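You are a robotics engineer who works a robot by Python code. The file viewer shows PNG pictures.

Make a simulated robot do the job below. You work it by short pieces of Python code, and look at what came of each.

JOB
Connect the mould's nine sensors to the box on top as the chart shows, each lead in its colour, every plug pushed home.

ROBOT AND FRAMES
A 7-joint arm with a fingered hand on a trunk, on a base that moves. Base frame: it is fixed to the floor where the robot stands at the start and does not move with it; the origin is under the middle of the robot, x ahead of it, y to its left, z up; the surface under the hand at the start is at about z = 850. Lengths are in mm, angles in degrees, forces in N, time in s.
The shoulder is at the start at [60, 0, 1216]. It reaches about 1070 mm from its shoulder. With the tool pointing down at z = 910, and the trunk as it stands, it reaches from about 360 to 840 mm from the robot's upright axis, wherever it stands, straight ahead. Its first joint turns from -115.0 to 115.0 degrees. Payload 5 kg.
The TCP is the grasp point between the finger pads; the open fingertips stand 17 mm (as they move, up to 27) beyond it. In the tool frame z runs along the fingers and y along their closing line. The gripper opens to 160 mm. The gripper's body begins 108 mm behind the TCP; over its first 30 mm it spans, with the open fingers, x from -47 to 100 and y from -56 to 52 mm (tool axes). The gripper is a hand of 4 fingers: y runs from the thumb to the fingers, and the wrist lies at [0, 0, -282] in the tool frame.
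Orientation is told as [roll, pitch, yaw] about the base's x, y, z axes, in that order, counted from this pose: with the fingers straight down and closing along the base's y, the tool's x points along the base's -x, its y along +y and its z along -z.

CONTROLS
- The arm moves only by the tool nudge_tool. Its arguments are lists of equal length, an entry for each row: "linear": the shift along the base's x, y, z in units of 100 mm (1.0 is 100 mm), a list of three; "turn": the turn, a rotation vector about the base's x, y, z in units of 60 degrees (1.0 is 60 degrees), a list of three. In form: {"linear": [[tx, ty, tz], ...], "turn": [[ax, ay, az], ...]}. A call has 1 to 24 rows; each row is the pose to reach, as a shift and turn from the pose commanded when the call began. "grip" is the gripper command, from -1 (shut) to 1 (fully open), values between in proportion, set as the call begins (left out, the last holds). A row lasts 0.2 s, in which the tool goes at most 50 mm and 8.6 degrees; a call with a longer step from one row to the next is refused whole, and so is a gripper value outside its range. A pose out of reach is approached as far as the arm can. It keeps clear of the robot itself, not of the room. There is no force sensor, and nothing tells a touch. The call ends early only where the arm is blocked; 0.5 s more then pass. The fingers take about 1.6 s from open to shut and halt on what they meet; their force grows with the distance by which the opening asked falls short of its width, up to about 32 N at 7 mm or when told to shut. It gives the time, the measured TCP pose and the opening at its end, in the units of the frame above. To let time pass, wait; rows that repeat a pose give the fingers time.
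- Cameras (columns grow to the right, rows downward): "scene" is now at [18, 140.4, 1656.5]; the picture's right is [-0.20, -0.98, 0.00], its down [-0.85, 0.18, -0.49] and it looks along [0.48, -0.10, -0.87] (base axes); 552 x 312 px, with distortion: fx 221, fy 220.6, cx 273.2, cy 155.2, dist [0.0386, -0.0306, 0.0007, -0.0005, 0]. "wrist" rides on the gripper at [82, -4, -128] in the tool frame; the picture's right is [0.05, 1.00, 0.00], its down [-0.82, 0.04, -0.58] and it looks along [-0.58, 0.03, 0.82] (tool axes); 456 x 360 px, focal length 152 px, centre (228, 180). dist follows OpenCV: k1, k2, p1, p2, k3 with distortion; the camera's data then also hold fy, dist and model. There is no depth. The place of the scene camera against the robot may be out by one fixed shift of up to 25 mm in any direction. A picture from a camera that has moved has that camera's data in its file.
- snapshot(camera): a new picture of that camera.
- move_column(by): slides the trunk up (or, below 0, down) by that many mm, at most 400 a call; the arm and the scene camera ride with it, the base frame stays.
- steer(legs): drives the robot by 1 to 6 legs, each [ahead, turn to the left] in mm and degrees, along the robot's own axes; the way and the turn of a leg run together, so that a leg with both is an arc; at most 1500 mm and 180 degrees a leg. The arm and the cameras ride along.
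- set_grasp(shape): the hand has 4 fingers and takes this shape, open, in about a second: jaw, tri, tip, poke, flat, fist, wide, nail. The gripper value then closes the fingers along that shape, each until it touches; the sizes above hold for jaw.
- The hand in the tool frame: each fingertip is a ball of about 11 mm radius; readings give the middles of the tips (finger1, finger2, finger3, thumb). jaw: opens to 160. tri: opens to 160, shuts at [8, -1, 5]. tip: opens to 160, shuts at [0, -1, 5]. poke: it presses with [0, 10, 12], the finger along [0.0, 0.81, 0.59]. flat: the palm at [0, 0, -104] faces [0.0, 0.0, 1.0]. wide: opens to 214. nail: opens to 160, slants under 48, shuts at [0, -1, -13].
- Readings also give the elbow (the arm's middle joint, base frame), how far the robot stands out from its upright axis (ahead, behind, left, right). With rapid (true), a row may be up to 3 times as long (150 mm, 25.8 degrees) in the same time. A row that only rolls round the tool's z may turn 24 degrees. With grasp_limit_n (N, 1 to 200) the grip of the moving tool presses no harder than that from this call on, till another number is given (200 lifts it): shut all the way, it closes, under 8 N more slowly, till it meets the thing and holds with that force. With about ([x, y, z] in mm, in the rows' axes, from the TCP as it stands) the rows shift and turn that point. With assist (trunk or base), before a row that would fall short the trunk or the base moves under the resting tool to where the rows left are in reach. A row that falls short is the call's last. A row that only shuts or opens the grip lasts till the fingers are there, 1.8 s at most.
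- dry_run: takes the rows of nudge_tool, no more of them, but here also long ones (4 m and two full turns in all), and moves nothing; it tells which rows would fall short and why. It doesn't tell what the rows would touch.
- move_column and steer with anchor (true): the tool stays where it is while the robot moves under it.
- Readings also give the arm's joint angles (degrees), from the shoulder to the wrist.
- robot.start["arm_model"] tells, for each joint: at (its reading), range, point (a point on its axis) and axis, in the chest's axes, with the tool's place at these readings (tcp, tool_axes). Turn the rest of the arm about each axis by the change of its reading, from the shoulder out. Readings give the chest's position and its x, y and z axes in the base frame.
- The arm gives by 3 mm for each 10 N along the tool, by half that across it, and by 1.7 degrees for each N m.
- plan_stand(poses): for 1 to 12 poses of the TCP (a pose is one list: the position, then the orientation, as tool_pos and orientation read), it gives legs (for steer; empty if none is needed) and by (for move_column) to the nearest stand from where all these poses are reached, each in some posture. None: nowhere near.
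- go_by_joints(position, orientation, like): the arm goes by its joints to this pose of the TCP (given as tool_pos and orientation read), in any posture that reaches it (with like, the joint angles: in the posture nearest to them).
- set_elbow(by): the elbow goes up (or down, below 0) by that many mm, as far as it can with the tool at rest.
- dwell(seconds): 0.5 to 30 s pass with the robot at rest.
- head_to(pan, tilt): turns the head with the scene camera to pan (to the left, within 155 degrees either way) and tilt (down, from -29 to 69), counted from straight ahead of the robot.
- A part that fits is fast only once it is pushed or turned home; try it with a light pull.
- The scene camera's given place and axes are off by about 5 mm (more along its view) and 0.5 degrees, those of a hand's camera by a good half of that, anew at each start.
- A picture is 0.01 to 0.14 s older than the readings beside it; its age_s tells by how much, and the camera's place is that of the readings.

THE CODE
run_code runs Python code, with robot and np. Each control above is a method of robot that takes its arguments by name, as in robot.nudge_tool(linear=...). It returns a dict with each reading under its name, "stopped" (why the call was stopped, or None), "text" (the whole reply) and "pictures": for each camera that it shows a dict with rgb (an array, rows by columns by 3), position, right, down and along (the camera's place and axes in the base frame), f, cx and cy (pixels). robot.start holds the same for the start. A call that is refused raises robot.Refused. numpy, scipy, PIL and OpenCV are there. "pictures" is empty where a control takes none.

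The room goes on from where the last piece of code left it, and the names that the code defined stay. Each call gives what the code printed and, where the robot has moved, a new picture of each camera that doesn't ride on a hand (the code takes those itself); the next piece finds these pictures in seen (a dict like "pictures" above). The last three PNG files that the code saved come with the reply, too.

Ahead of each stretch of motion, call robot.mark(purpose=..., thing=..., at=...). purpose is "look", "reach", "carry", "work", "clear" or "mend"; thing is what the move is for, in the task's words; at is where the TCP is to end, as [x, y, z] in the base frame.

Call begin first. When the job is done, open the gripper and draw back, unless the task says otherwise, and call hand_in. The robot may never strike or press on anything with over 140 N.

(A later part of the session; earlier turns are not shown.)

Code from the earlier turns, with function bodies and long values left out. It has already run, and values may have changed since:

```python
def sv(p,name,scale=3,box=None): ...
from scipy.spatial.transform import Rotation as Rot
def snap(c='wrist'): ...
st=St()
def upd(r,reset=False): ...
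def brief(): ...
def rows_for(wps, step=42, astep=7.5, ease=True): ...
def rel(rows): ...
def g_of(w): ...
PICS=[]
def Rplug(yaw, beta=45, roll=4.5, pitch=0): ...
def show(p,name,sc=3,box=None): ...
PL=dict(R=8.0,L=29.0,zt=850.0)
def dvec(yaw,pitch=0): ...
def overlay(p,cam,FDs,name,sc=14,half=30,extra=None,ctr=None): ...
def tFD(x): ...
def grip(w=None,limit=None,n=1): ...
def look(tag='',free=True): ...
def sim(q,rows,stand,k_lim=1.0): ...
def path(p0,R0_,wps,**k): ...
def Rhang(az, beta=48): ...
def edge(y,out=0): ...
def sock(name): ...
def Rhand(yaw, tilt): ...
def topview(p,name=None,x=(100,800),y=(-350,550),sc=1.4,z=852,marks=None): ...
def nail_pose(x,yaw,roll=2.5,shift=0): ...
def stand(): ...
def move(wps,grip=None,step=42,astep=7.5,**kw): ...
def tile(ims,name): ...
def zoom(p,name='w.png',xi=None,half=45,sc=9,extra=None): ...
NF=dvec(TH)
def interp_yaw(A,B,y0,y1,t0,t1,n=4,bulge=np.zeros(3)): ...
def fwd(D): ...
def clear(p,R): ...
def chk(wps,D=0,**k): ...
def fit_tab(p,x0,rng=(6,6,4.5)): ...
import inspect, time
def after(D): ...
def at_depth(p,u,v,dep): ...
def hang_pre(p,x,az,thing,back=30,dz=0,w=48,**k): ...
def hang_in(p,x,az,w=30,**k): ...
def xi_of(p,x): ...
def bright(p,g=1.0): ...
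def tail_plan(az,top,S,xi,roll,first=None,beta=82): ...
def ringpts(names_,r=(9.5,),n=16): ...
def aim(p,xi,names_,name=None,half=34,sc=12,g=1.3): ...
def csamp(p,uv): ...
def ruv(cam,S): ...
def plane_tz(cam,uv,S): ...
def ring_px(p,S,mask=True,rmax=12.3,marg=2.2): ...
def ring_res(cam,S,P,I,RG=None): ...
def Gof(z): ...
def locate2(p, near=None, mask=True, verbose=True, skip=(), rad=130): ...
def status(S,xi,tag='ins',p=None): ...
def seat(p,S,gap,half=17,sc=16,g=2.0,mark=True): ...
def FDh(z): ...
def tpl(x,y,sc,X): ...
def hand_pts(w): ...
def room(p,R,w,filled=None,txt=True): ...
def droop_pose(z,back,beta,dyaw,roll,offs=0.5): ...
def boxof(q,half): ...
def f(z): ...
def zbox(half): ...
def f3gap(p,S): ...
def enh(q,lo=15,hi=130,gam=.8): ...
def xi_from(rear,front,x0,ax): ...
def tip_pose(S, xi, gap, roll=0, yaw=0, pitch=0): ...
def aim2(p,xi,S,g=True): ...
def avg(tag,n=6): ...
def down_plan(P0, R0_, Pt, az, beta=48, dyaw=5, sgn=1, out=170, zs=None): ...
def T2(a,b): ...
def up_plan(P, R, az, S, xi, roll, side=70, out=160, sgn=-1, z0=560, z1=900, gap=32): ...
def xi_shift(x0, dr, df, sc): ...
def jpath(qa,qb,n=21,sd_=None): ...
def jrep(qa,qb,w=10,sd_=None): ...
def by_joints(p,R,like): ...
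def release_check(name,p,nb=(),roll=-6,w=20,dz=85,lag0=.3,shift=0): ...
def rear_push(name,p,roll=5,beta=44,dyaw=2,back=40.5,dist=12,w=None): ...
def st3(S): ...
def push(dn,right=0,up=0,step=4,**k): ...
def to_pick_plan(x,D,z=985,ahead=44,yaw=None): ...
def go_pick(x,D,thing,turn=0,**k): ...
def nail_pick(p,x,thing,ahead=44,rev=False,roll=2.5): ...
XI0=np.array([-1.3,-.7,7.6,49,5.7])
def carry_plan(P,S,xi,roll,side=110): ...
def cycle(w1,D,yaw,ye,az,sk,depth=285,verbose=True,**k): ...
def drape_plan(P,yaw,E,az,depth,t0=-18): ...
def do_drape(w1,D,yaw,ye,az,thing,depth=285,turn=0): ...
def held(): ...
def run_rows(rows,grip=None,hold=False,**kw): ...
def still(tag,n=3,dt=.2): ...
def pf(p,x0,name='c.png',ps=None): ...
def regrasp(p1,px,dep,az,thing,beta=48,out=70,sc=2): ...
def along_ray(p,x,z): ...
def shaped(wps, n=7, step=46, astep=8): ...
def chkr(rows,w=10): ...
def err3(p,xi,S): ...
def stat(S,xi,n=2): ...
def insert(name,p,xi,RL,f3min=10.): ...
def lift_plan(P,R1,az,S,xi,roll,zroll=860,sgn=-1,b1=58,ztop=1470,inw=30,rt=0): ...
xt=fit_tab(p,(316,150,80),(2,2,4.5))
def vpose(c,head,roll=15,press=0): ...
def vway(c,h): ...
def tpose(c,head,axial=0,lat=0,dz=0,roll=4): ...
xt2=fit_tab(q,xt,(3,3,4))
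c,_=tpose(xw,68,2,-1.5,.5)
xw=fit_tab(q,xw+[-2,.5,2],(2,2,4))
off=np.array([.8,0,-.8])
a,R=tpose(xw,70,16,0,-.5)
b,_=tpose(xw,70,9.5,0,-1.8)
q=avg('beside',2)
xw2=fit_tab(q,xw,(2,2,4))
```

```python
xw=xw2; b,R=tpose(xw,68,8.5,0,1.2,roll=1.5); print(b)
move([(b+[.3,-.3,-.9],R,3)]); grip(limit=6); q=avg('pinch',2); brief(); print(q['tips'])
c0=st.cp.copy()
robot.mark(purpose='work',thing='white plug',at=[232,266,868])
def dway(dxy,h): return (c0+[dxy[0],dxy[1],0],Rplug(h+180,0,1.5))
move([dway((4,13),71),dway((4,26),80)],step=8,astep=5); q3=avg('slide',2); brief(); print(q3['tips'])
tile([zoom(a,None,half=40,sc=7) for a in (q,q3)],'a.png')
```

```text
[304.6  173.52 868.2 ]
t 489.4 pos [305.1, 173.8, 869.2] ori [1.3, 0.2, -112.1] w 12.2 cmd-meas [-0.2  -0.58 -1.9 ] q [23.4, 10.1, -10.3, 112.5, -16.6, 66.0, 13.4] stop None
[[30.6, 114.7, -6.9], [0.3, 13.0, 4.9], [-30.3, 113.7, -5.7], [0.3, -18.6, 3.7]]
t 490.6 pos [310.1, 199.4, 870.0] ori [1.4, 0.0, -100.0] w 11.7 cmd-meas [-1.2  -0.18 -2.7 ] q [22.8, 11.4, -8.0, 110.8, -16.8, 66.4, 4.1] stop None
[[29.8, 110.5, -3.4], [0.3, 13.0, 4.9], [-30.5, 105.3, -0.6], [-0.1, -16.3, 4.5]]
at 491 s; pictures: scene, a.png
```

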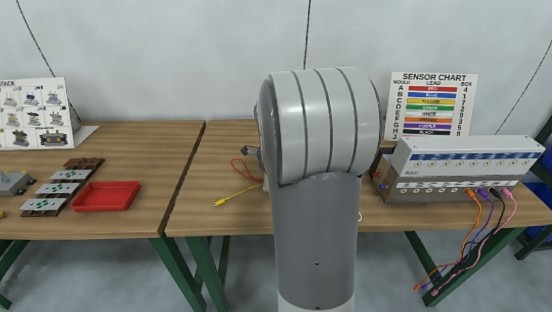

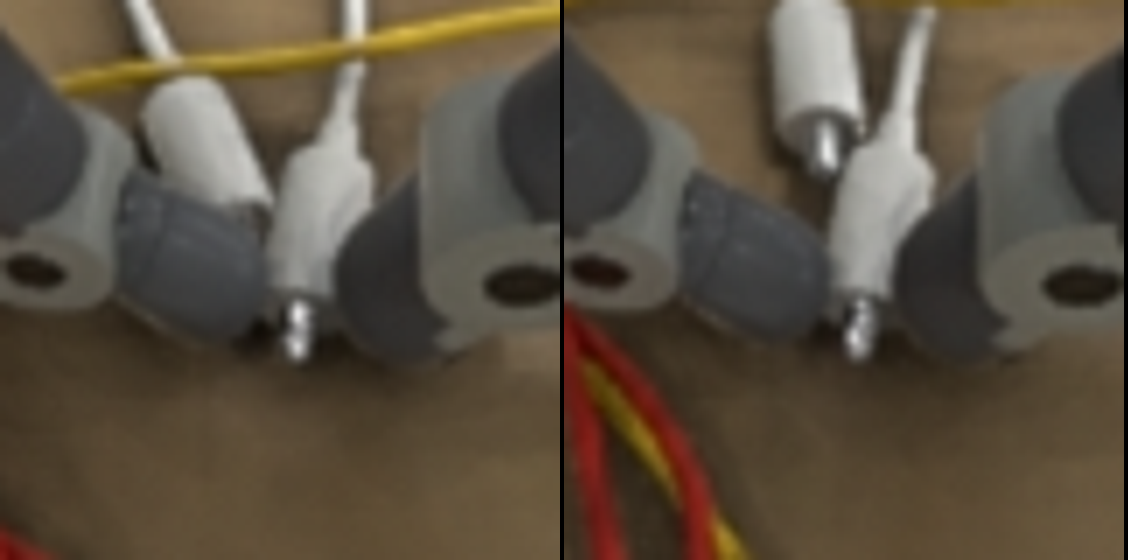

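```python
move([dway((-4,50),100),dway((-26,74),118),dway((-70,98),134)],step=12,astep=6); q3=avg('slide',2); brief(); print(q3['tips'])
xs=fit_tab(q3,[240,265,130],(6,6,12)); print(xs)
show(q3,'a.png',2); topview(q3,'b.png',x=(120,420),y=(60,400),sc=3,z=855)
```

```text
t 493.6 pos [233.8, 271.2, 867.0] ori [1.4, -0.1, -46.1] w 6.6 cmd-meas [1.1  0.02 0.3 ] q [20.0, 4.9, 1.3, 119.1, -17.0, 64.0, -36.6] stop None
[[30.2, 106.5, -0.8], [-0.1, 7.8, 4.8], [-30.1, 96.4, 3.2], [-0.2, -11.7, 1.4]]
[251.44 262.85 120.06]
at 494 s; pictures: scene, a.png, b.png
```

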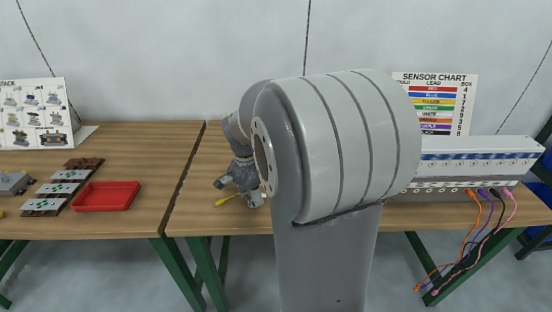

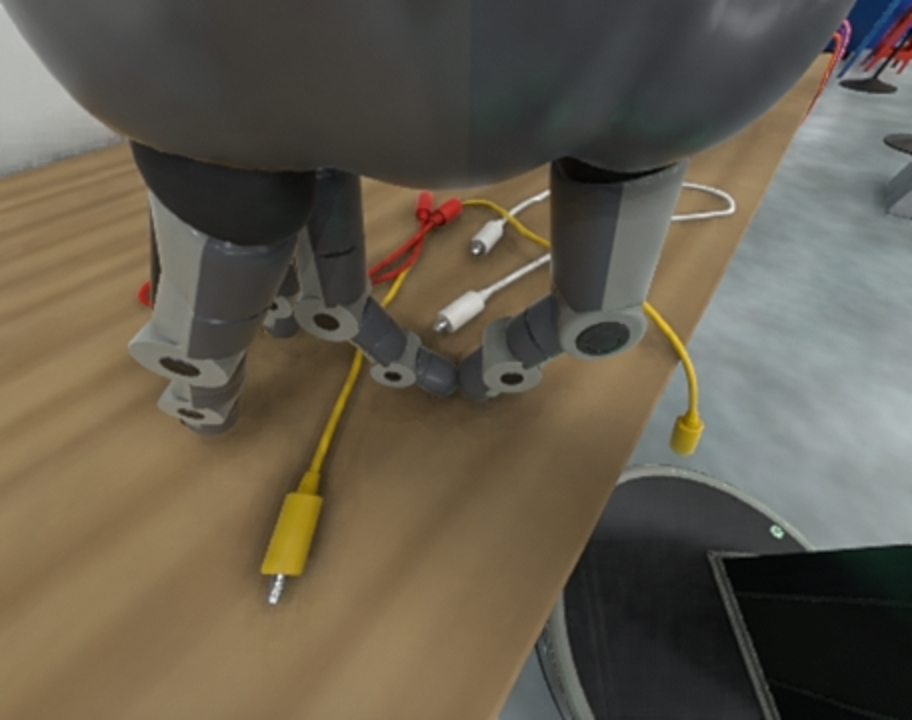

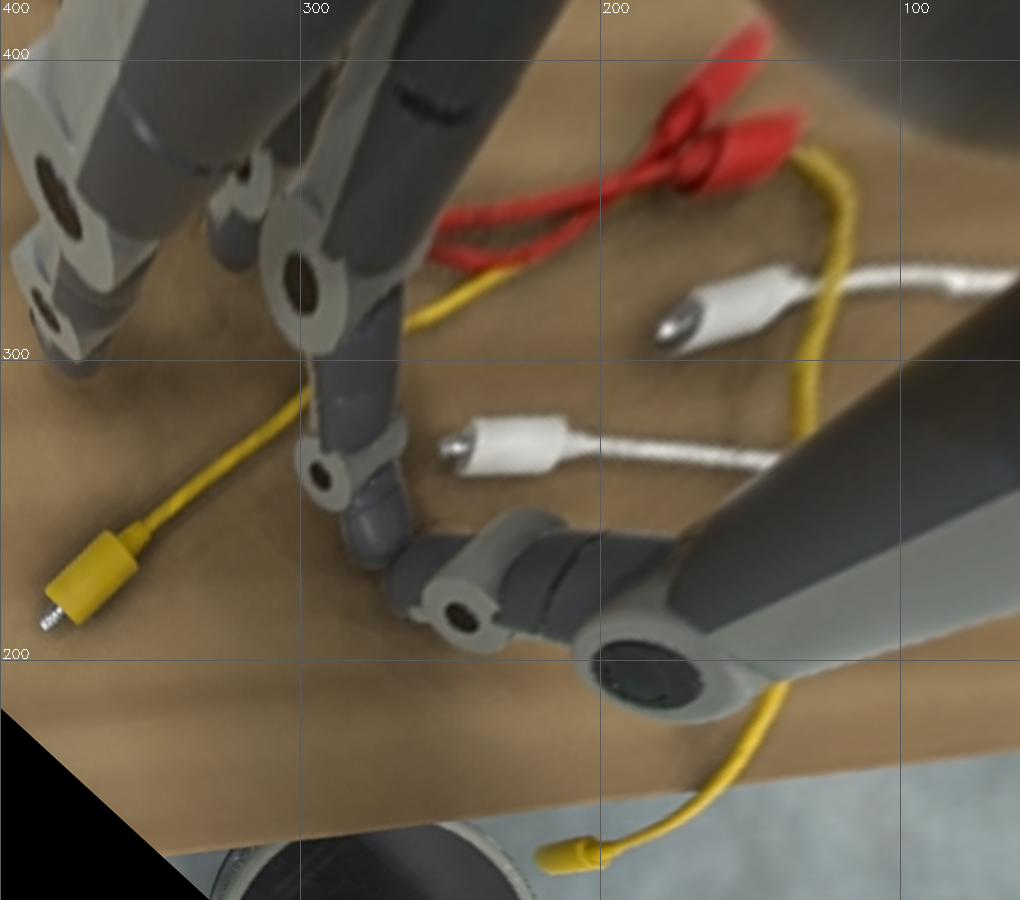

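```python
xs=fit_tab(q3,[271,228,92],(4,4,6)); print(xs)
def turn_plan(yaw1,P):
    w=[(st.cp+[0,0,30],Rhand(310,0),15)]
    w+=interp_yaw(st.cp+[0,0,30],P,310,yaw1,0,0,n=4,bulge=np.array([0,0,15.]))
    return w
for y1 in (94,100,106):
    gp,gR=nail_pose([xs[0],xs[1],y1],y1); w=turn_plan(y1,gp+[0,0,75])+[(gp,gR)]
    o=chk(w)
    rows=rows_for([(w[k][0],w[k][1],500) for k in range(len(w))],astep=30)
    lin,tr=[],[]
    for P,R in rows:
        lin.append(list((P-st.cp)/100)); rv=Rot.from_matrix(R@st.cR.T).as_rotvec(); 
        if rv[2]>.5: rv=rv-2*np.pi*rv/np.linalg.norm(rv)
        tr.append(list(np.degrees(rv)/60))
    print(robot.dry_run(linear=lin,turn=tr)['text'][:600])
```

```text
[269.84 232.67  90.52]
36 rows maxerr 0  min|q6| 67  maxstep 7  q4max 117 q1 8..20 q5 -21..-13 q7 -35..172 end [  9.  11. -18. 114. -13.  67. 172.] clear mould 279 table -13
every row is in reach
fingertips at the last pose, as now bent (base frame): [[156.0, 195.0, 861.0], [259.0, 232.0, 843.0], [155.0, 255.0, 858.0], [280.0, 233.0, 846.0]]
32 rows maxerr 0  min|q6| 67  maxstep 7  q4max 117 q1 16..20 q5 -21..-16 q7 -35..168 end [ 16.  11. -10. 114. -16.  67. 168.] clear mould 278 table -13
every row is in reach
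fingertips at the last pose, as now bent (base frame): [[160.0, 183.0, 861.0], [259.0, 231.0, 843.0], [154.0, 243.0, 858.0], [279.0, 235.0, 846.0]]
32 rows maxerr 0  min|q6| 67  maxstep 7  q4max 117 q1 16..20 q5 -21..-16 q7 -35..162 end [ 16.  11.  -9. 114. -16.  67. 162.] clear mould 277 table -13
every row is in reach
fingertips at the last pose, as now bent (base frame): [[166.0, 172.0, 861.0], [259.0, 230.0, 843.0], [153.0, 231.0, 858.0], [279.0, 236.0, 846.0]]
at 494 s; pictures: scene
```

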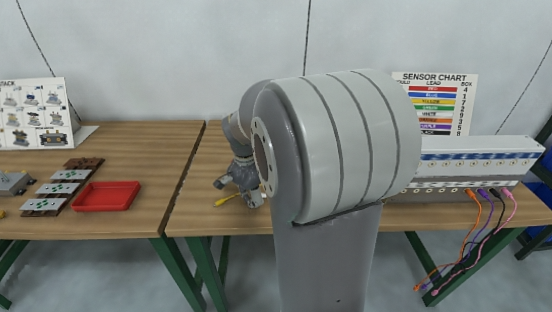

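```python
_nail_pose=nail_pose; NYAW=[6.]
def nail_pose(x,yaw,roll=2.5,shift=0): return _nail_pose(x,yaw+NYAW[0],roll,shift)
gp,gR=nail_pose(xs,xs[2]); robot.mark(purpose='reach',thing='white plug',at=list(gp))
w=turn_plan(97,gp+[0,0,70])
move(w,astep=8.3,grip=g_of(60),grasp_limit_n=200); brief()
if not st.bad:
    upd(robot.set_grasp(shape='nail')); p=avg('field',2); xs=fit_tab(p,xs,(3,3,4.5)); print(xs); show(p,'a.png',2)
```

```text
t 500.6 pos [266.9, 233.8, 919.9] ori [0.3, 0.0, 96.8] w 59.8 cmd-meas [ 1.1  -1.34 -0.42] q [14.1, 5.1, -11.2, 110.8, -20.1, 76.0, 169.7] stop None
[272.27 232.05  91.54]
at 501 s; pictures: scene, a.png
```

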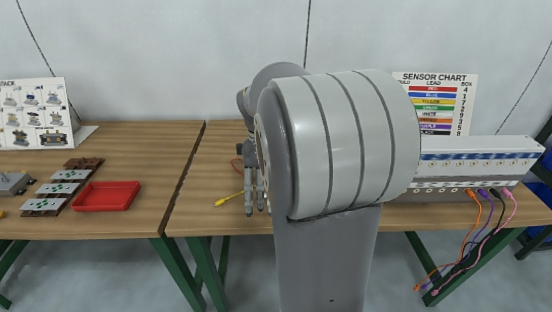

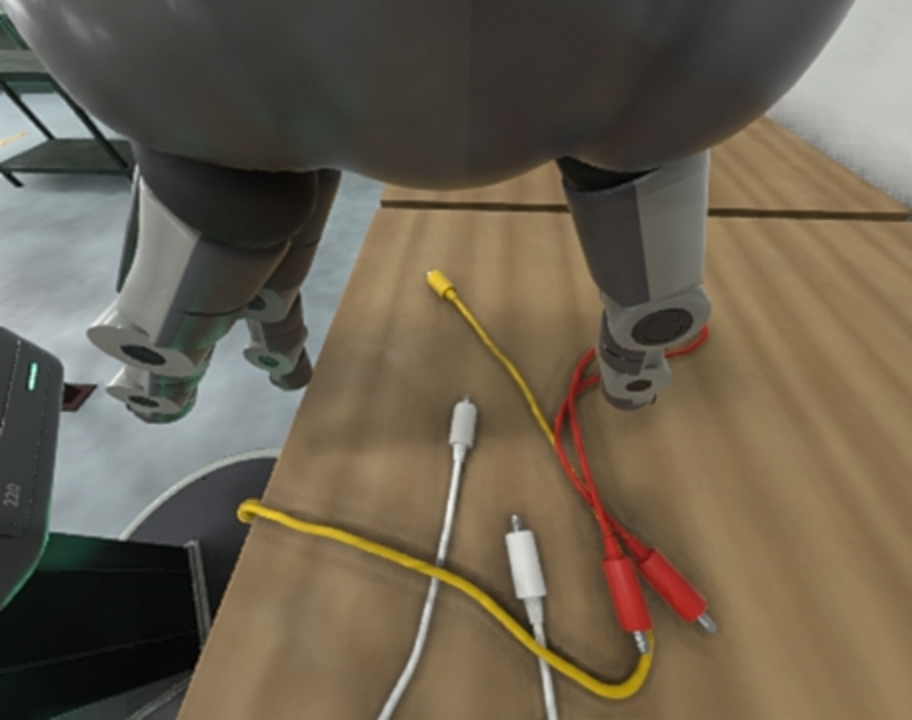

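```python
p=nail_pick(p,xs,'white plug',ahead=0); brief()
```

```text
plug [271.5  232.07  91.86] w 44.8
at [ 1.84 -0.11 -0.5 ] lag [-1.84  0.11 -1.  ] [[30.1, 123.8, -15.0], [0.6, 25.2, -11.4], [-30.4, 124.0, -13.8], [0.2, -26.0, -13.8]] dR [ 0.18 -0.27  0.26]
plug now [272.07 231.39  91.62]
w 10.0 9.1 [[29.8, 100.0, 1.0], [-0.2, 12.9, -11.9], [-30.3, 100.1, 2.2], [0.7, -19.1, -14.0]]
t 507.9 pos [270.4, 232.1, 872.1] ori [2.5, -0.1, 98.1] w 9.1 cmd-meas [ 0.4  -0.49  0.29] q [14.5, 10.0, -11.9, 112.3, -16.7, 71.0, 168.2] stop None
at 508 s; pictures: scene, a.png
```

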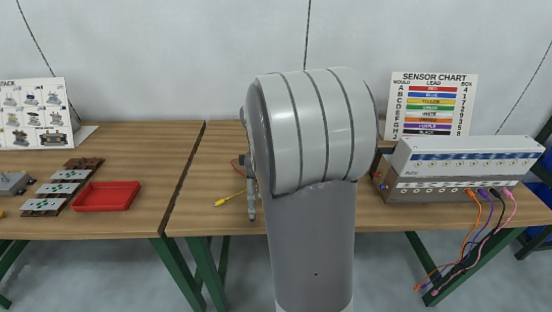

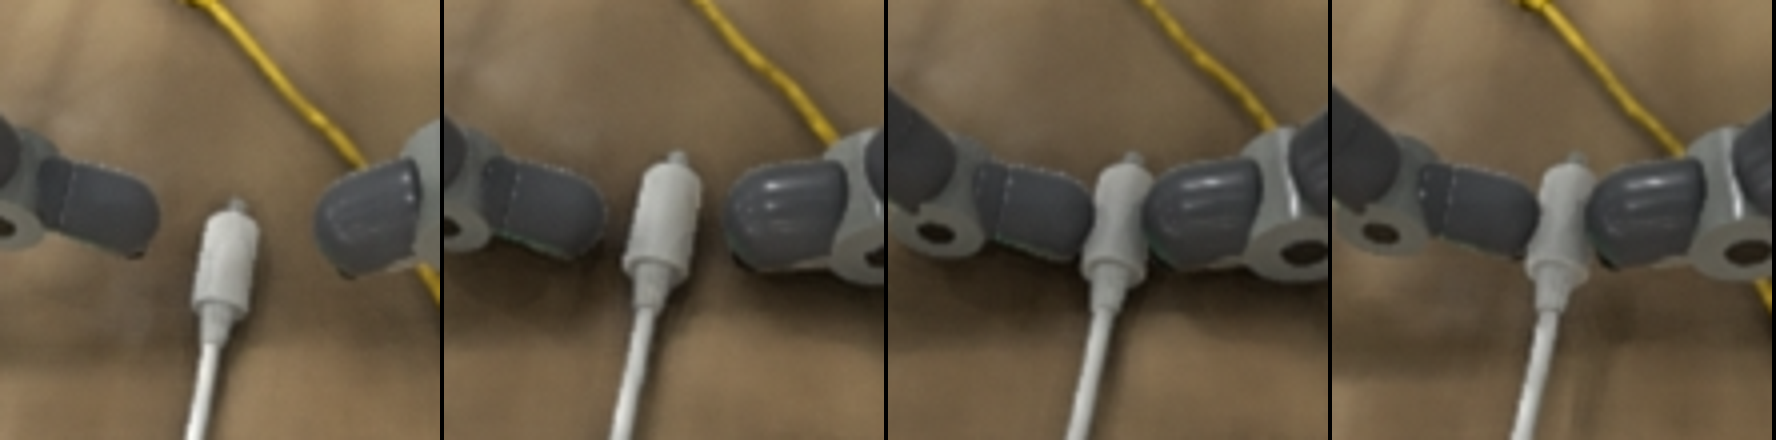

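```python
NYAW[0]=0
for D in (-300,-360,-420,-480):
  for YE,AZ in ((330,30),(330,20),(330,42)):
    P1=np.r_[edge(YE),915]-fwd(D)+[-50,-10,0]; w1=interp_yaw(st.cp+[0,0,10],P1,98,150,0,-10,n=3)
    print(P1.round(0),end=' '); cycle(w1,D,150,YE,AZ,'E',depth=275,rt=60)
```

```text
[300. 527. 915.] -300 330 30 err [0, 16, 0, 122] q4min 78 q7min -172 hang [-50.  76. -50. 115.   2. -42. 172.] top [-61.  -5. -57.  78. -58.  27. -53.] end [ -58.  -18. -126.  111.   26.   16. -172.]
[300. 527. 915.] -300 330 20 err [0, 17, 0, 121] q4min 75 q7min -172 hang [-53.  77. -50. 112.   3. -27. 172.] top [-56.  -1. -51.  76. -72.  38. -41.] end [ -58.  -18. -126.  111.   26.   16. -172.]
[300. 527. 915.] -300 330 42 err [0, 0, 0, 92] q4min 78 q7min -136 hang [ -9.  57. -12. 117.   8. -50. 117.] top [ 84.  31. 116.  78. -87.  40. -58.] end [ 111.  119.  141.  111. -163.  118. -136.]
[344. 568. 915.] -360 330 30 err [0, 1, 0, 50] q4min 67 q7min -172 hang [-44.  76. -48. 105.  -4. -34. 169.] top [ 11.   7.  11.  67. -45.  26. -61.] end [ -75.  -18. -139.  108.   33.   14. -172.]
[344. 568. 915.] -360 330 20 err [0, 0, 0, 50] q4min 64 q7min -172 hang [-48.  77. -49. 102.  -4. -20. 172.] top [-10.   9.  -8.  64. -65.  37. -46.] end [ -75.  -18. -139.  108.   33.   14. -172.]
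[344. 568. 915.] -360 330 42 err [0, 0, 0, 16] q4min 67 q7min -124 hang [-13.  60. -17. 106.   2. -41. 122.] top [ 67.  30.  99.  68. -83.  37. -63.] end [ 110.  112.  132.  108. -157.  108. -122.]
[387. 610. 915.] -420 330 30 err [0, 0, 0, 10] q4min 52 q7min -172 hang [-37.  76. -45.  93. -10. -26. 167.] top [ 25.  20.  39.  53. -68.  35. -58.] end [  86.   24.   27.  104.   37.   14. -170.]
[387. 610. 915.] -420 330 20 err [0, 0, 0, 72] q4min 48 q7min -170 hang [-41.  78. -47.  89. -11. -12. 172.] top [  6.  21.  17.  48. -74.  44. -51.] end [ -90.  -18. -147.  104.   29.   12. -163.]
[387. 610. 915.] -420 330 42 err [0, 0, 0, 0] q4min 53 q7min -108 hang [-13.  64. -18.  95.  -5. -32. 126.] top [ 48.  33.  83.  54. -79.  38. -71.] end [ 110.  100.  119.  104. -145.   92. -106.]
[431. 651. 915.] -480 330 30 err [30, 591, 594, 512] q4min 2 q7min -172 hang [  5. 121. -16.   2. -73. 164.  38.] top [  1.  48.  11.   2. -43.  55. -92.] end [  55.   93.   -5.    2.  -85.  164. -172.]
[431. 651. 915.] -480 330 20 err [30, 537, 603, 117] q4min 2 q7min -146 hang [  0. 119. -21.   2. -73. 152.  67.] top [ -3.  41.  -4.  13. -49.  51. -73.] end [ -97.  -18. -147.  100.   -0.   10. -130.]
[431. 651. 915.] -480 330 42 err [30, 604, 608, 541] q4min 2 q7min -172 hang [  6. 122.  -1.   2. -69. 164.  11.] top [   6.   48.   31.    2.  -38.   55. -110.] end [  55.   93.   -5.    2.  -85.  164. -172.]
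at 508 s; pictures: none, as the robot has not moved
```

```python
YE,AZ=325,30
robot.mark(purpose='carry',thing='white lead',at=list(np.r_[edge(YE),575]-24*dvec(AZ)))
move([(st.cp+[-3,40,14],Rhand(106,-2),16)],hold=True,grasp_limit_n=12)
r=robot.steer(legs=[[-230,0]],anchor=True); upd(r,True); brief(); print(stand())
w=[(np.array([215,335,897.]),Rhand(130,-8),22),(np.array([150,350,910.]),Rhand(160,-18),22),(np.array([95,330,915.]),Rhand(190,-28),22)]
o=chk(w)
if held() and max(e[1] for e in o)<4 and not r['stopped']:
    move(w,hold=True); brief()
    p=look('pull'); show(p,'a.png',2); topview(p,'b.png',x=(100,500),y=(-100,450),sc=2,z=853)
```

```text
t 514.2 pos [270.8, 274.6, 886.0] ori [-0.1, 1.9, 105.6] w 6.7 cmd-meas [0. 0. 0.] q [10.0, 42.5, -4.8, 59.9, -26.7, 93.5, 166.0] stop None
(-361.0, -108.6, np.float64(43.43192117784992), 955.0)
14 rows maxerr 0  min|q6| 50  maxstep 6  q4max 110 q1 -1..9 q5 -45..-29 q7 141..164 end [ -0.  11.  10. 110. -45.  50. 141.] clear mould 360 table 22
t 517.5 pos [95.2, 330.8, 914.1] ori [0.1, 27.9, -170.3] w 6.7 cmd-meas [-0.2 -0.8  0.9] q [-6.5, 10.7, 3.5, 109.6, -42.7, 49.6, 139.6] stop None
at 518 s; pictures: scene, a.png, b.png
```

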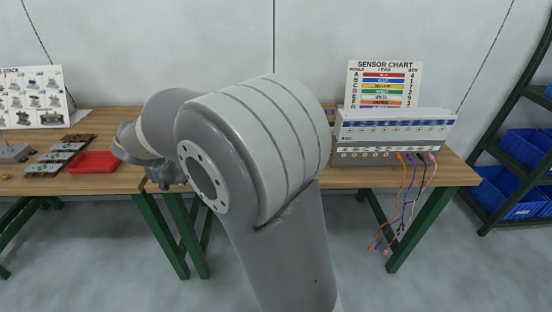

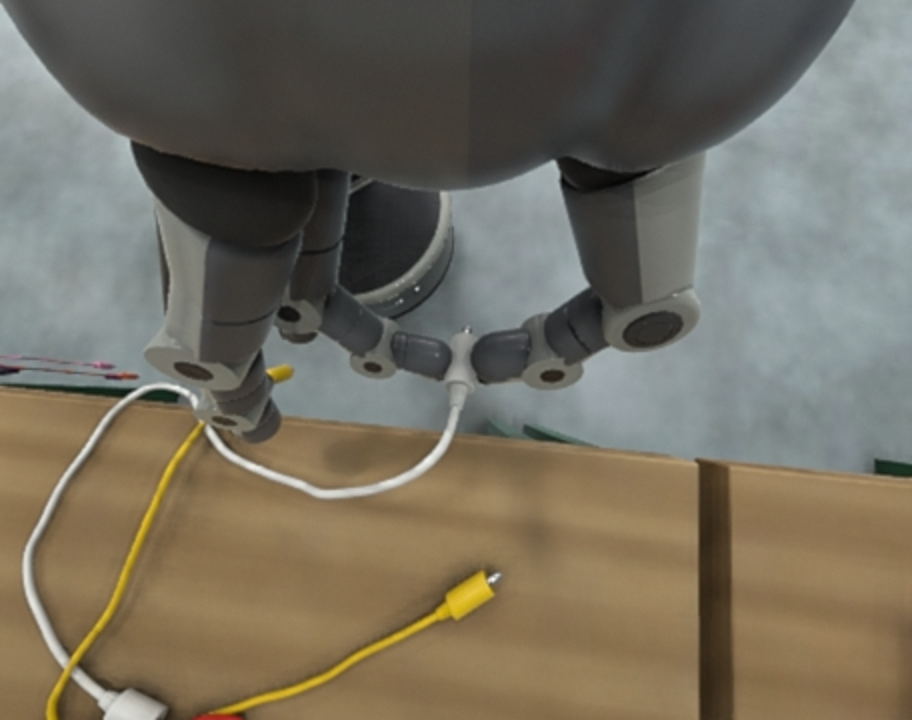

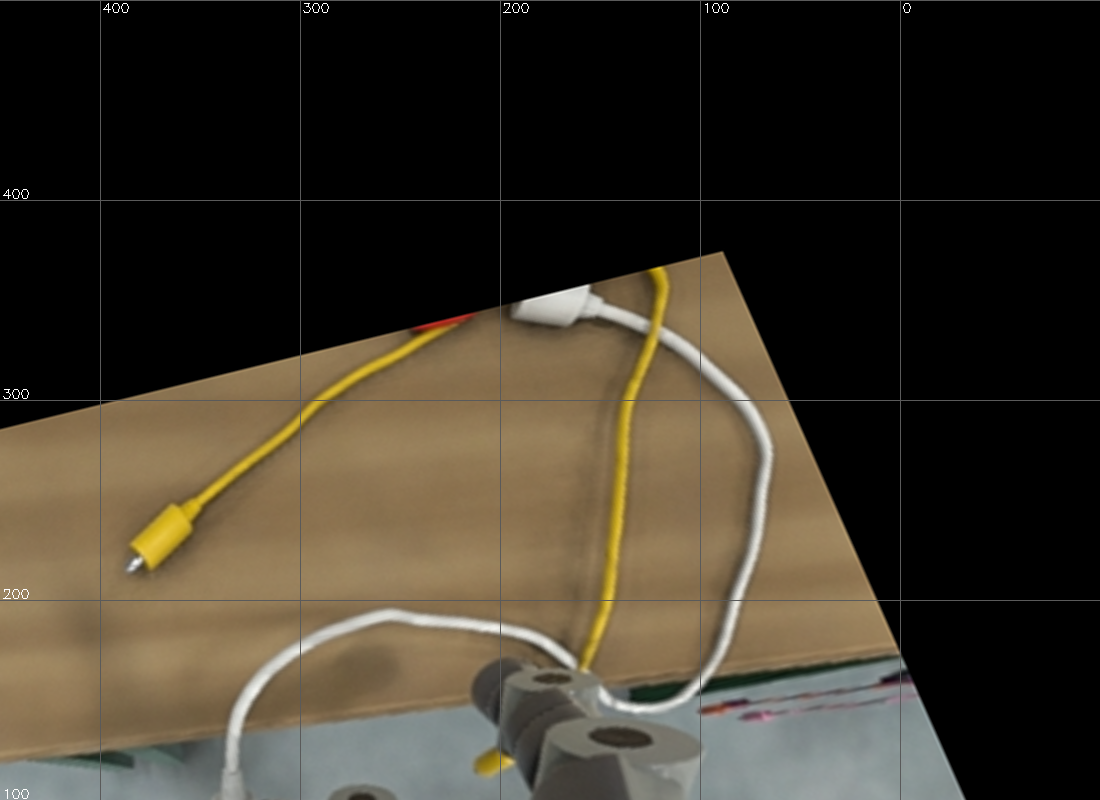

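```python
D=-250; sd_=after(D); print(sd_)
U=np.array([150,115,850.])
def arc_plan(az,ye=112,depth=268):
    yf=az+180; a=dvec(az); Ee=lambda y,o,z:np.r_[edge(y),z]-o*NF
    return [(Ee(315,85,880),Rhand(yf,-26)),(Ee(305,85,780),Rhand(yf,-42)),(Ee(255,70,675),Rhand(yf,-48)),(Ee(185,45,605),Rhand(yf,-50)),(Ee(ye,26,850-depth),Rhand(yf,-50))]
for az in (8,15,22,30):
    w=arc_plan(az); o0=sim(st.r['joint angles'],[(st.cp-fwd(D)*s,st.cR) for s in np.linspace(0,1,10)],stand())
    rows=path(st.cp,st.cR,w); o1=sim(o0[-1][0],rows,sd_); cl=np.array([clear(*r_) for r_ in rows]).min(0)
    Pg=np.r_[edge(112),567]; Rg_=Rot.from_rotvec(dvec(az)*np.radians(5.5)).as_matrix()@Rhang(az,48)
    w2=[(Pg,Rg_)]+lift_plan(Pg,Rg_,az,sock('E'),XI0,-12,rt=0,inw=110); o2=sim(o1[-1][0],path(*w[-1],w2),sd_)
    w3=carry_plan(w2[-1][0],sock('E'),XI0,-12); o3=sim(o2[-1][0],path(*w2[-1][:2],w3),sd_)
    print(az,[int(max(e[1] for e in oo)) for oo in (o0,o1,o2,o3)],'clear',cl.round(0),'q4min',int(min(e[0][3] for e in o0+o1+o2+o3)),o1[-1][0].round(0),o2[-1][0].round(0),o3[-1][0].round(0))
print([round(np.linalg.norm(x[0]-U)) for x in w],np.linalg.norm(st.cp-U))
```

```text
(np.float64(-542.4479403503), np.float64(-280.1730501113072), np.float64(43.43192117784992), 954.9)
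8 [0, 0, 2, 557] clear [165.  52.] q4min 2 [-33.  76. -49. 101.  -6. -21. 172.] [ 11.  44.   9.   9. -60.  53. -75.] [  55.   93.   -5.    2.  -85.  164. -172.]
15 [0, 0, 0, 0] clear [159.  37.] q4min 19 [-31.  76. -49. 103.  -7. -31. 172.] [ 18.  39.  29.  20. -68.  47. -74.] [  65.   26.    7.   98.   45.   16. -172.]
22 [0, 0, 0, 0] clear [157.  23.] q4min 25 [-28.  76. -49. 104.  -8. -40. 170.] [ 29.  42.  67.  25. -92.  48. -77.] [ 109.   84.  104.   98. -129.   73.  -90.]
30 [0, 0, 5, 0] clear [158.   8.] q4min 26 [-20.  71. -43. 104. -10. -47. 161.] [ 34.  44.  81.  26. -91.  47. -87.] [ 109.   84.  104.   98. -129.   73.  -90.]
[216, 217, 232, 257, 269] 231.24662159694356
at 518 s; pictures: none, as the robot has not moved
```

```python
r=robot.steer(legs=[[-250,0]],anchor=True); upd(r,True); brief(); print(stand())
AZ=24; w=arc_plan(AZ); o=chk(w)
rows=rows_for(w); lin,tr=rel(rows); print(robot.dry_run(linear=lin,turn=tr)['text'][:300])
p=look('pull'); show(p,'a.png',2)
```

```text
t 524.1 pos [92.0, 327.4, 913.9] ori [0.2, 28.4, -169.8] w 6.7 cmd-meas [0. 0. 0.] q [-4.9, 50.0, 3.5, 47.4, -43.7, 73.2, 116.7] stop None
(-546.2, -284.1, np.float64(43.42382148868186), 953.3)
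13 rows maxerr 0  min|q6| 6  maxstep 19  q4max 103 q1 -36..1 q5 -50..-9 q7 111..169 end [-27.  75. -48. 103.  -9. -41. 169.] clear mould 157 table 19
every row is in reach
fingertips at the last pose, as now bent (base frame): [[193.0, 33.0, 602.0], [130.0, 95.0, 590.0], [158.0, 16.0, 556.0], [115.0, 122.0, 592.0]]
at 524 s; pictures: scene, a.png
```

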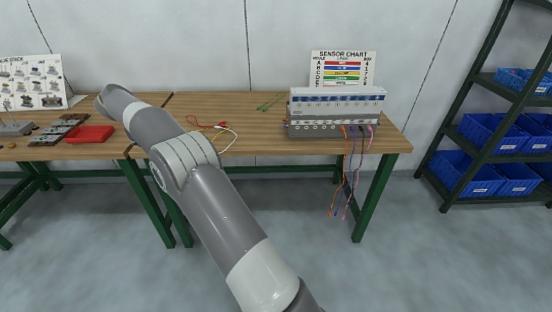

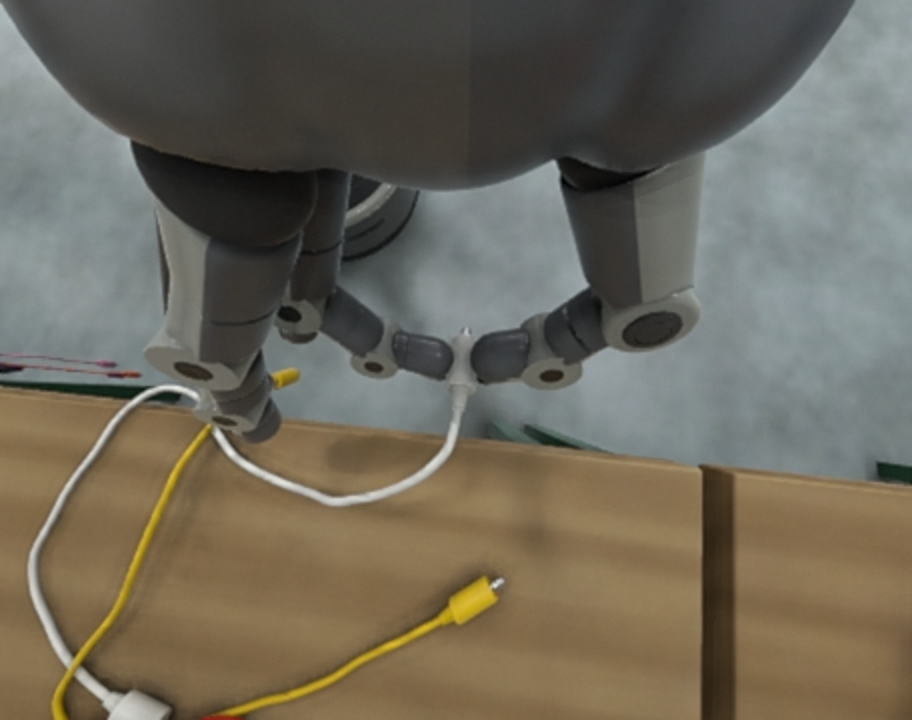

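```python
Ee=lambda y,o,z:np.r_[edge(y),z]-o*NF
for a1,a2,a3,a4 in ((36,38,32,26),(40,42,36,28),(42,46,40,28)):
    w=[(Ee(320,100,885),Rhand(180+a1,-26)),(Ee(315,108,785),Rhand(180+a2,-42)),(Ee(262,85,680),Rhand(180+a3,-48)),(Ee(188,52,607),Rhand(180+(a3+a4)/2,-50)),(Ee(112,27,583),Rhand(180+a4,-50))]
    o=chk(w); print([tuple(e[0][4:].round(0).astype(int).tolist()) for e in o]); print([round(np.linalg.norm(x[0]-U)) for x in w])
```

```text
15 rows maxerr 0  min|q6| 4  maxstep 16  q4max 104 q1 -30..6 q5 -42..-6 q7 100..153 end [-18.  68. -38. 104.  -6. -40. 153.] clear mould 157 table 15
[(-42, 67, 114), (-40, 61, 110), (-38, 57, 105), (-35, 54, 100), (-36, 38, 109), (-38, 23, 121), (-41, 7, 137), (-36, -4, 145), (-27, -13, 149), (-18, -21, 150), (-14, -25, 151), (-10, -30, 151), (-7, -34, 152), (-6, -37, 152), (-6, -40, 153)]
[227, 233, 237, 257, 268]
15 rows maxerr 0  min|q6| 5  maxstep 16  q4max 104 q1 -23..8 q5 -41..-5 q7 95..142 end [-12.  64. -31. 104.  -5. -40. 142.] clear mould 157 table 8
[(-41, 66, 113), (-39, 60, 108), (-37, 56, 102), (-34, 53, 95), (-34, 37, 103), (-35, 22, 114), (-36, 6, 128), (-32, -5, 134), (-23, -14, 137), (-15, -22, 138), (-11, -27, 139), (-8, -31, 139), (-5, -35, 140), (-5, -38, 141), (-5, -40, 142)]
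[227, 233, 237, 257, 268]
16 rows maxerr 0  min|q6| 5  maxstep 16  q4max 104 q1 -14..10 q5 -42..-1 q7 92..131 end [ -6.  62. -23. 104.  -1. -38. 131.] clear mould 157 table 3
[(-42, 67, 114), (-40, 62, 110), (-38, 58, 105), (-36, 55, 99), (-34, 53, 92), (-33, 37, 99), (-33, 21, 108), (-33, 5, 118), (-29, -5, 124), (-21, -15, 126), (-13, -23, 127), (-10, -27, 128), (-6, -31, 129), (-3, -35, 129), (-2, -37, 130), (-1, -38, 131)]
[227, 233, 237, 257, 268]
at 524 s; pictures: none, as the robot has not moved
```

```python
a1,a2,a3,a4=40,42,36,28; AZ=28
w=[(Ee(320,100,885),Rhand(180+a1,-26)),(Ee(315,108,785),Rhand(180+a2,-42)),(Ee(262,85,680),Rhand(180+a3,-48)),(Ee(188,52,607),Rhand(180+(a3+a4)/2,-50)),(Ee(112,30,586),Rhand(180+a4,-50))]
move(w,step=30,astep=6,hold=True); brief()
p=look('drape'); show(p,'a.png',2); s=snap('scene'); sv(s,'c.png',7,box=(150,100,290,220)); topview(s,'b.png',x=(50,550),y=(-150,450),sc=1.6)
```

```text
t 528.8 pos [130.6, 108.7, 587.0] ori [-0.1, 50.1, -152.0] w 5.9 cmd-meas [-1.6  -0.28 -1.  ] q [-11.0, 63.5, -29.9, 104.1, -4.7, -39.9, 140.5] stop None
at 529 s; pictures: scene, a.png, c.png, b.png
```

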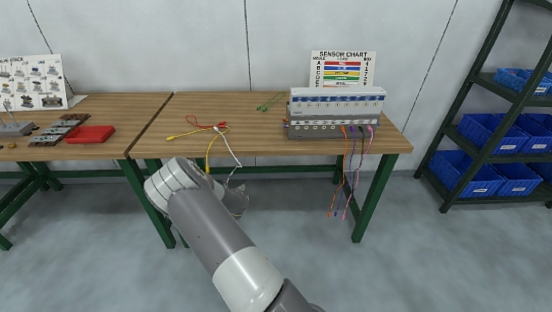

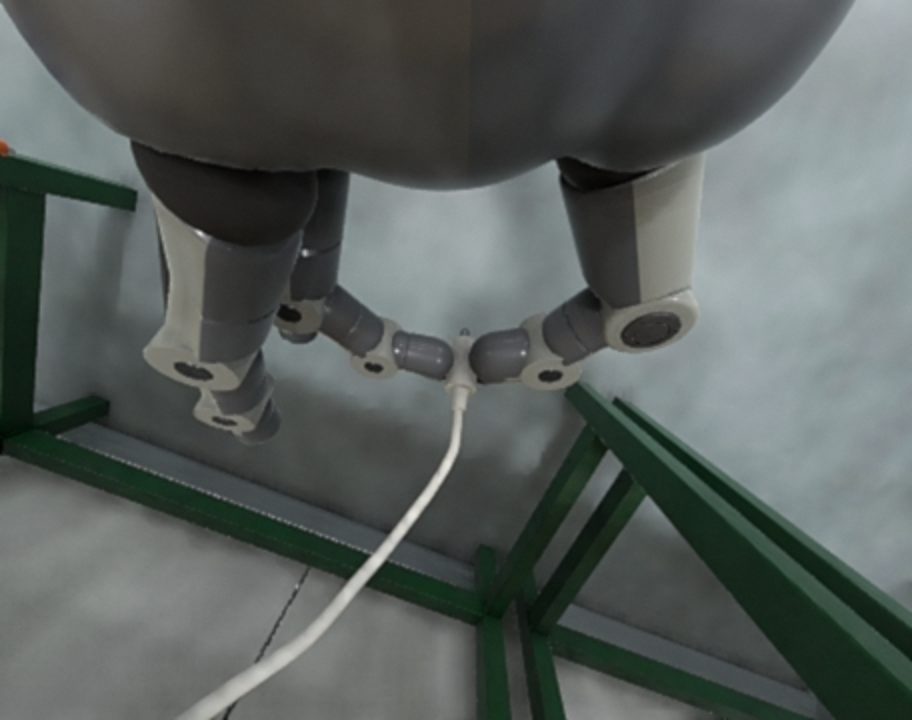

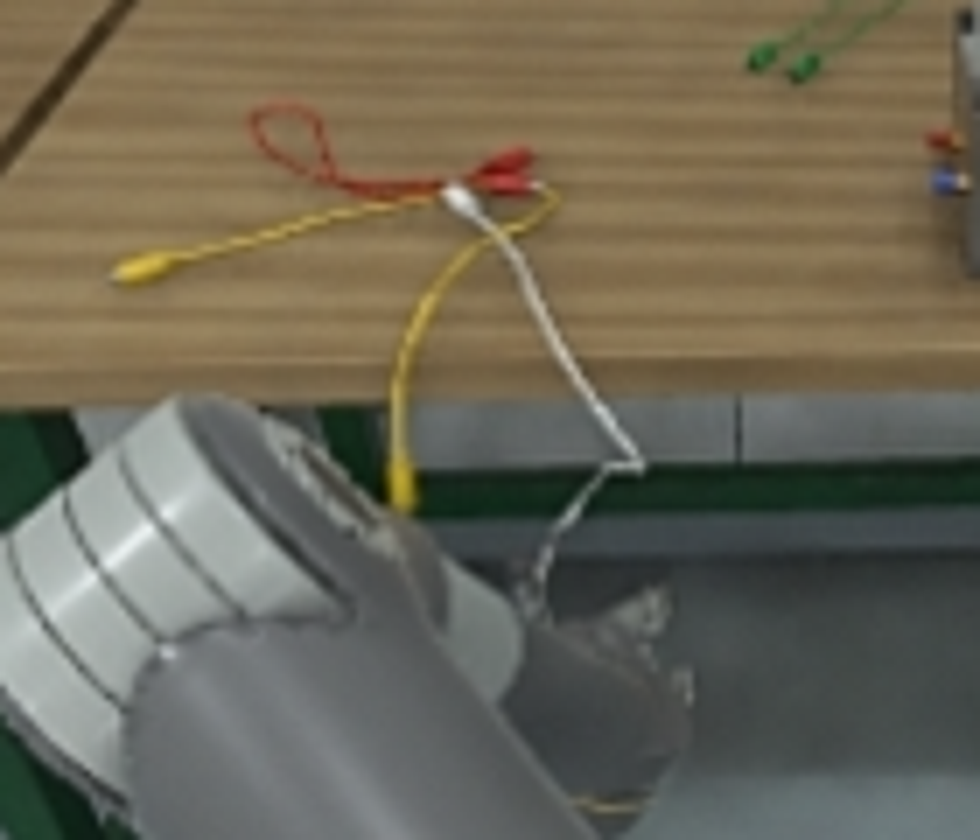

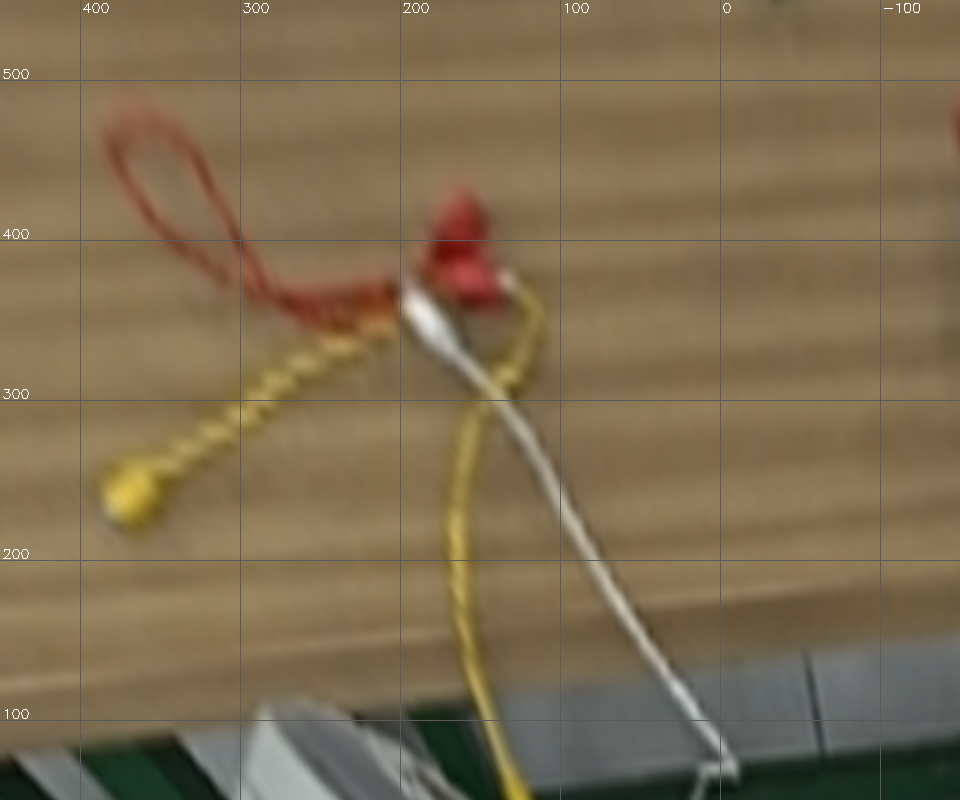

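```python
for i,q in enumerate(PICS):
    if q['ep'][2]<800: print(i,q['tag'],q['ep'].round(0),round(float((q['ep'][:2]-edge(q['ep'][1]))@NF[:2])))
print(len(PICS))
print(st.r['text'])
```

```text
Traceback (most recent call last):
  File "code223", line 2, in <module>
    if q['ep'][2]<800: print(i,q['tag'],q['ep'].round(0),round(float((q['ep'][:2]-edge(q['ep'][1]))@NF[:2])))
       ~^^^^^^
KeyError: 'ep'
at 529 s; pictures: none, as the robot has not moved
```

```python
for i,q in enumerate(PICS):
    t=np.array(q['tp'])
    if t[2]<800: print(i,q['tag'],t.round(0),round(float((t[:2]-edge(t[1]))@NF[:2])))
print(len(PICS))
```

```text
28 draped [ 184. -306.  690.] -24
29 rel [ 186. -306.  689.] -22
30 hangA [  58. -221.  601.] -139
31 hangB [ 148. -207.  578.] -48
32 hangC [ 203. -199.  544.] 7
33 hangD [ 199. -202.  551.] 3
34 held [ 199. -202.  551.] 3
60 drape [113.  38. 705.] -54
61 drape [144.  53. 571.] -22
62 held [130. 140. 561.] -25
63 hang [130. 140. 561.] -25
64 hang [130. 140. 561.] -25
65 hang [130. 140. 561.] -25
66 hang [130. 140. 561.] -25
67 hang [130. 140. 561.] -25
68 pre [140. 159. 555.] -13
69 pre [140. 159. 555.] -13
70 in [156. 168. 562.] 4
71 shut [156. 168. 562.] 4
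72 in [160. 165. 556.] 7
73 in [158. 167. 555.] 6
74 shut [158. 167. 555.] 5
102 tails [ 118. -485.  352.] -110
103 pre [ 192. -486.  330.] -38
104 in [ 236. -526.  336.] 2
105 in [ 237. -526.  333.] 3
106 shut [ 237. -526.  333.] 3
107 held [ 192. -465.  357.] -34
128 drape [124. 237. 563.] -20
129 hang [124. 236. 563.] -20
130 hang [124. 236. 563.] -20
131 pre [ 79. 198. 560.] -69
132 pre [ 79. 198. 560.] -69
133 in [139. 232. 569.] -6
134 shut [139. 232. 569.] -6
152 drape [116. 283. 576.] -22
153 hang [116. 283. 576.] -22
154 hang [116. 283. 576.] -22
155 hang [116. 283. 576.] -22
156 hang [116. 283. 576.] -22
157 pre [ 84. 299. 564.] -52
158 pre [ 84. 299. 564.] -52
159 pre2 [143. 331. 569.] 10
160 pre3 [145. 332. 569.] 12
161 held [145. 332. 569.] 12
189 drape [131. 109. 587.] -28
190
at 529 s; pictures: none, as the robot has not moved
```

```python
print([(i,q['tag']) for i,q in list(enumerate(PICS))[92:104]])
show(PICS[101],'a.png',2); show(PICS[100],'b.png',2)
```

```text
[(92, 'ins'), (93, 'ins'), (94, 'ins'), (95, 'ins'), (96, 'ins'), (97, 'ins'), (98, 're'), (99, 're'), (100, 'lost'), (101, 'lost'), (102, 'tails'), (103, 'pre')]
at 529 s; pictures: a.png, b.png
```

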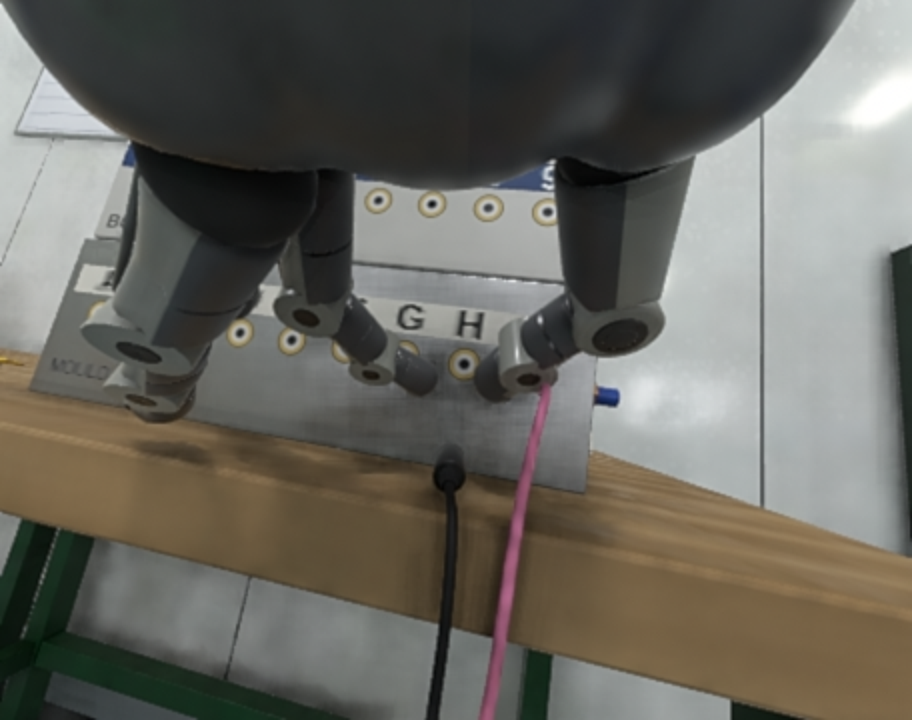

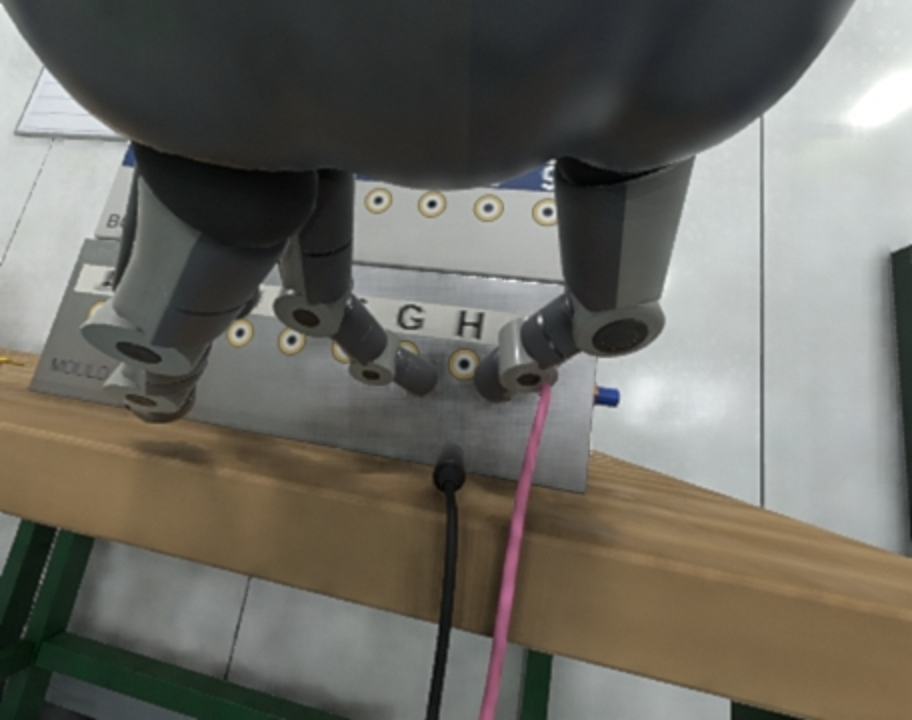

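```python
move([(Ee(68,32,535),Rhand(180+AZ,-50))],step=22,hold=True)
robot.mark(purpose='reach',thing='white plug',at=list(Ee(55,0,510)))
upd(robot.set_grasp(shape='tip')); brief()
time.sleep(2.0)
p1=still('hang'); show(p1,'a.png',2); s=snap('scene'); sv(s,'c.png',7,box=(150,100,290,220))
```

```text
t 531.1 pos [133.6, 63.5, 535.7] ori [-0.1, 49.9, -151.9] w 159.5 cmd-meas [-1.39  0.68 -0.7 ] q [-6.7, 69.9, -29.4, 103.5, -1.9, -47.9, 141.5] stop None
motion 0.85
at 534 s; pictures: scene, a.png, c.png
```

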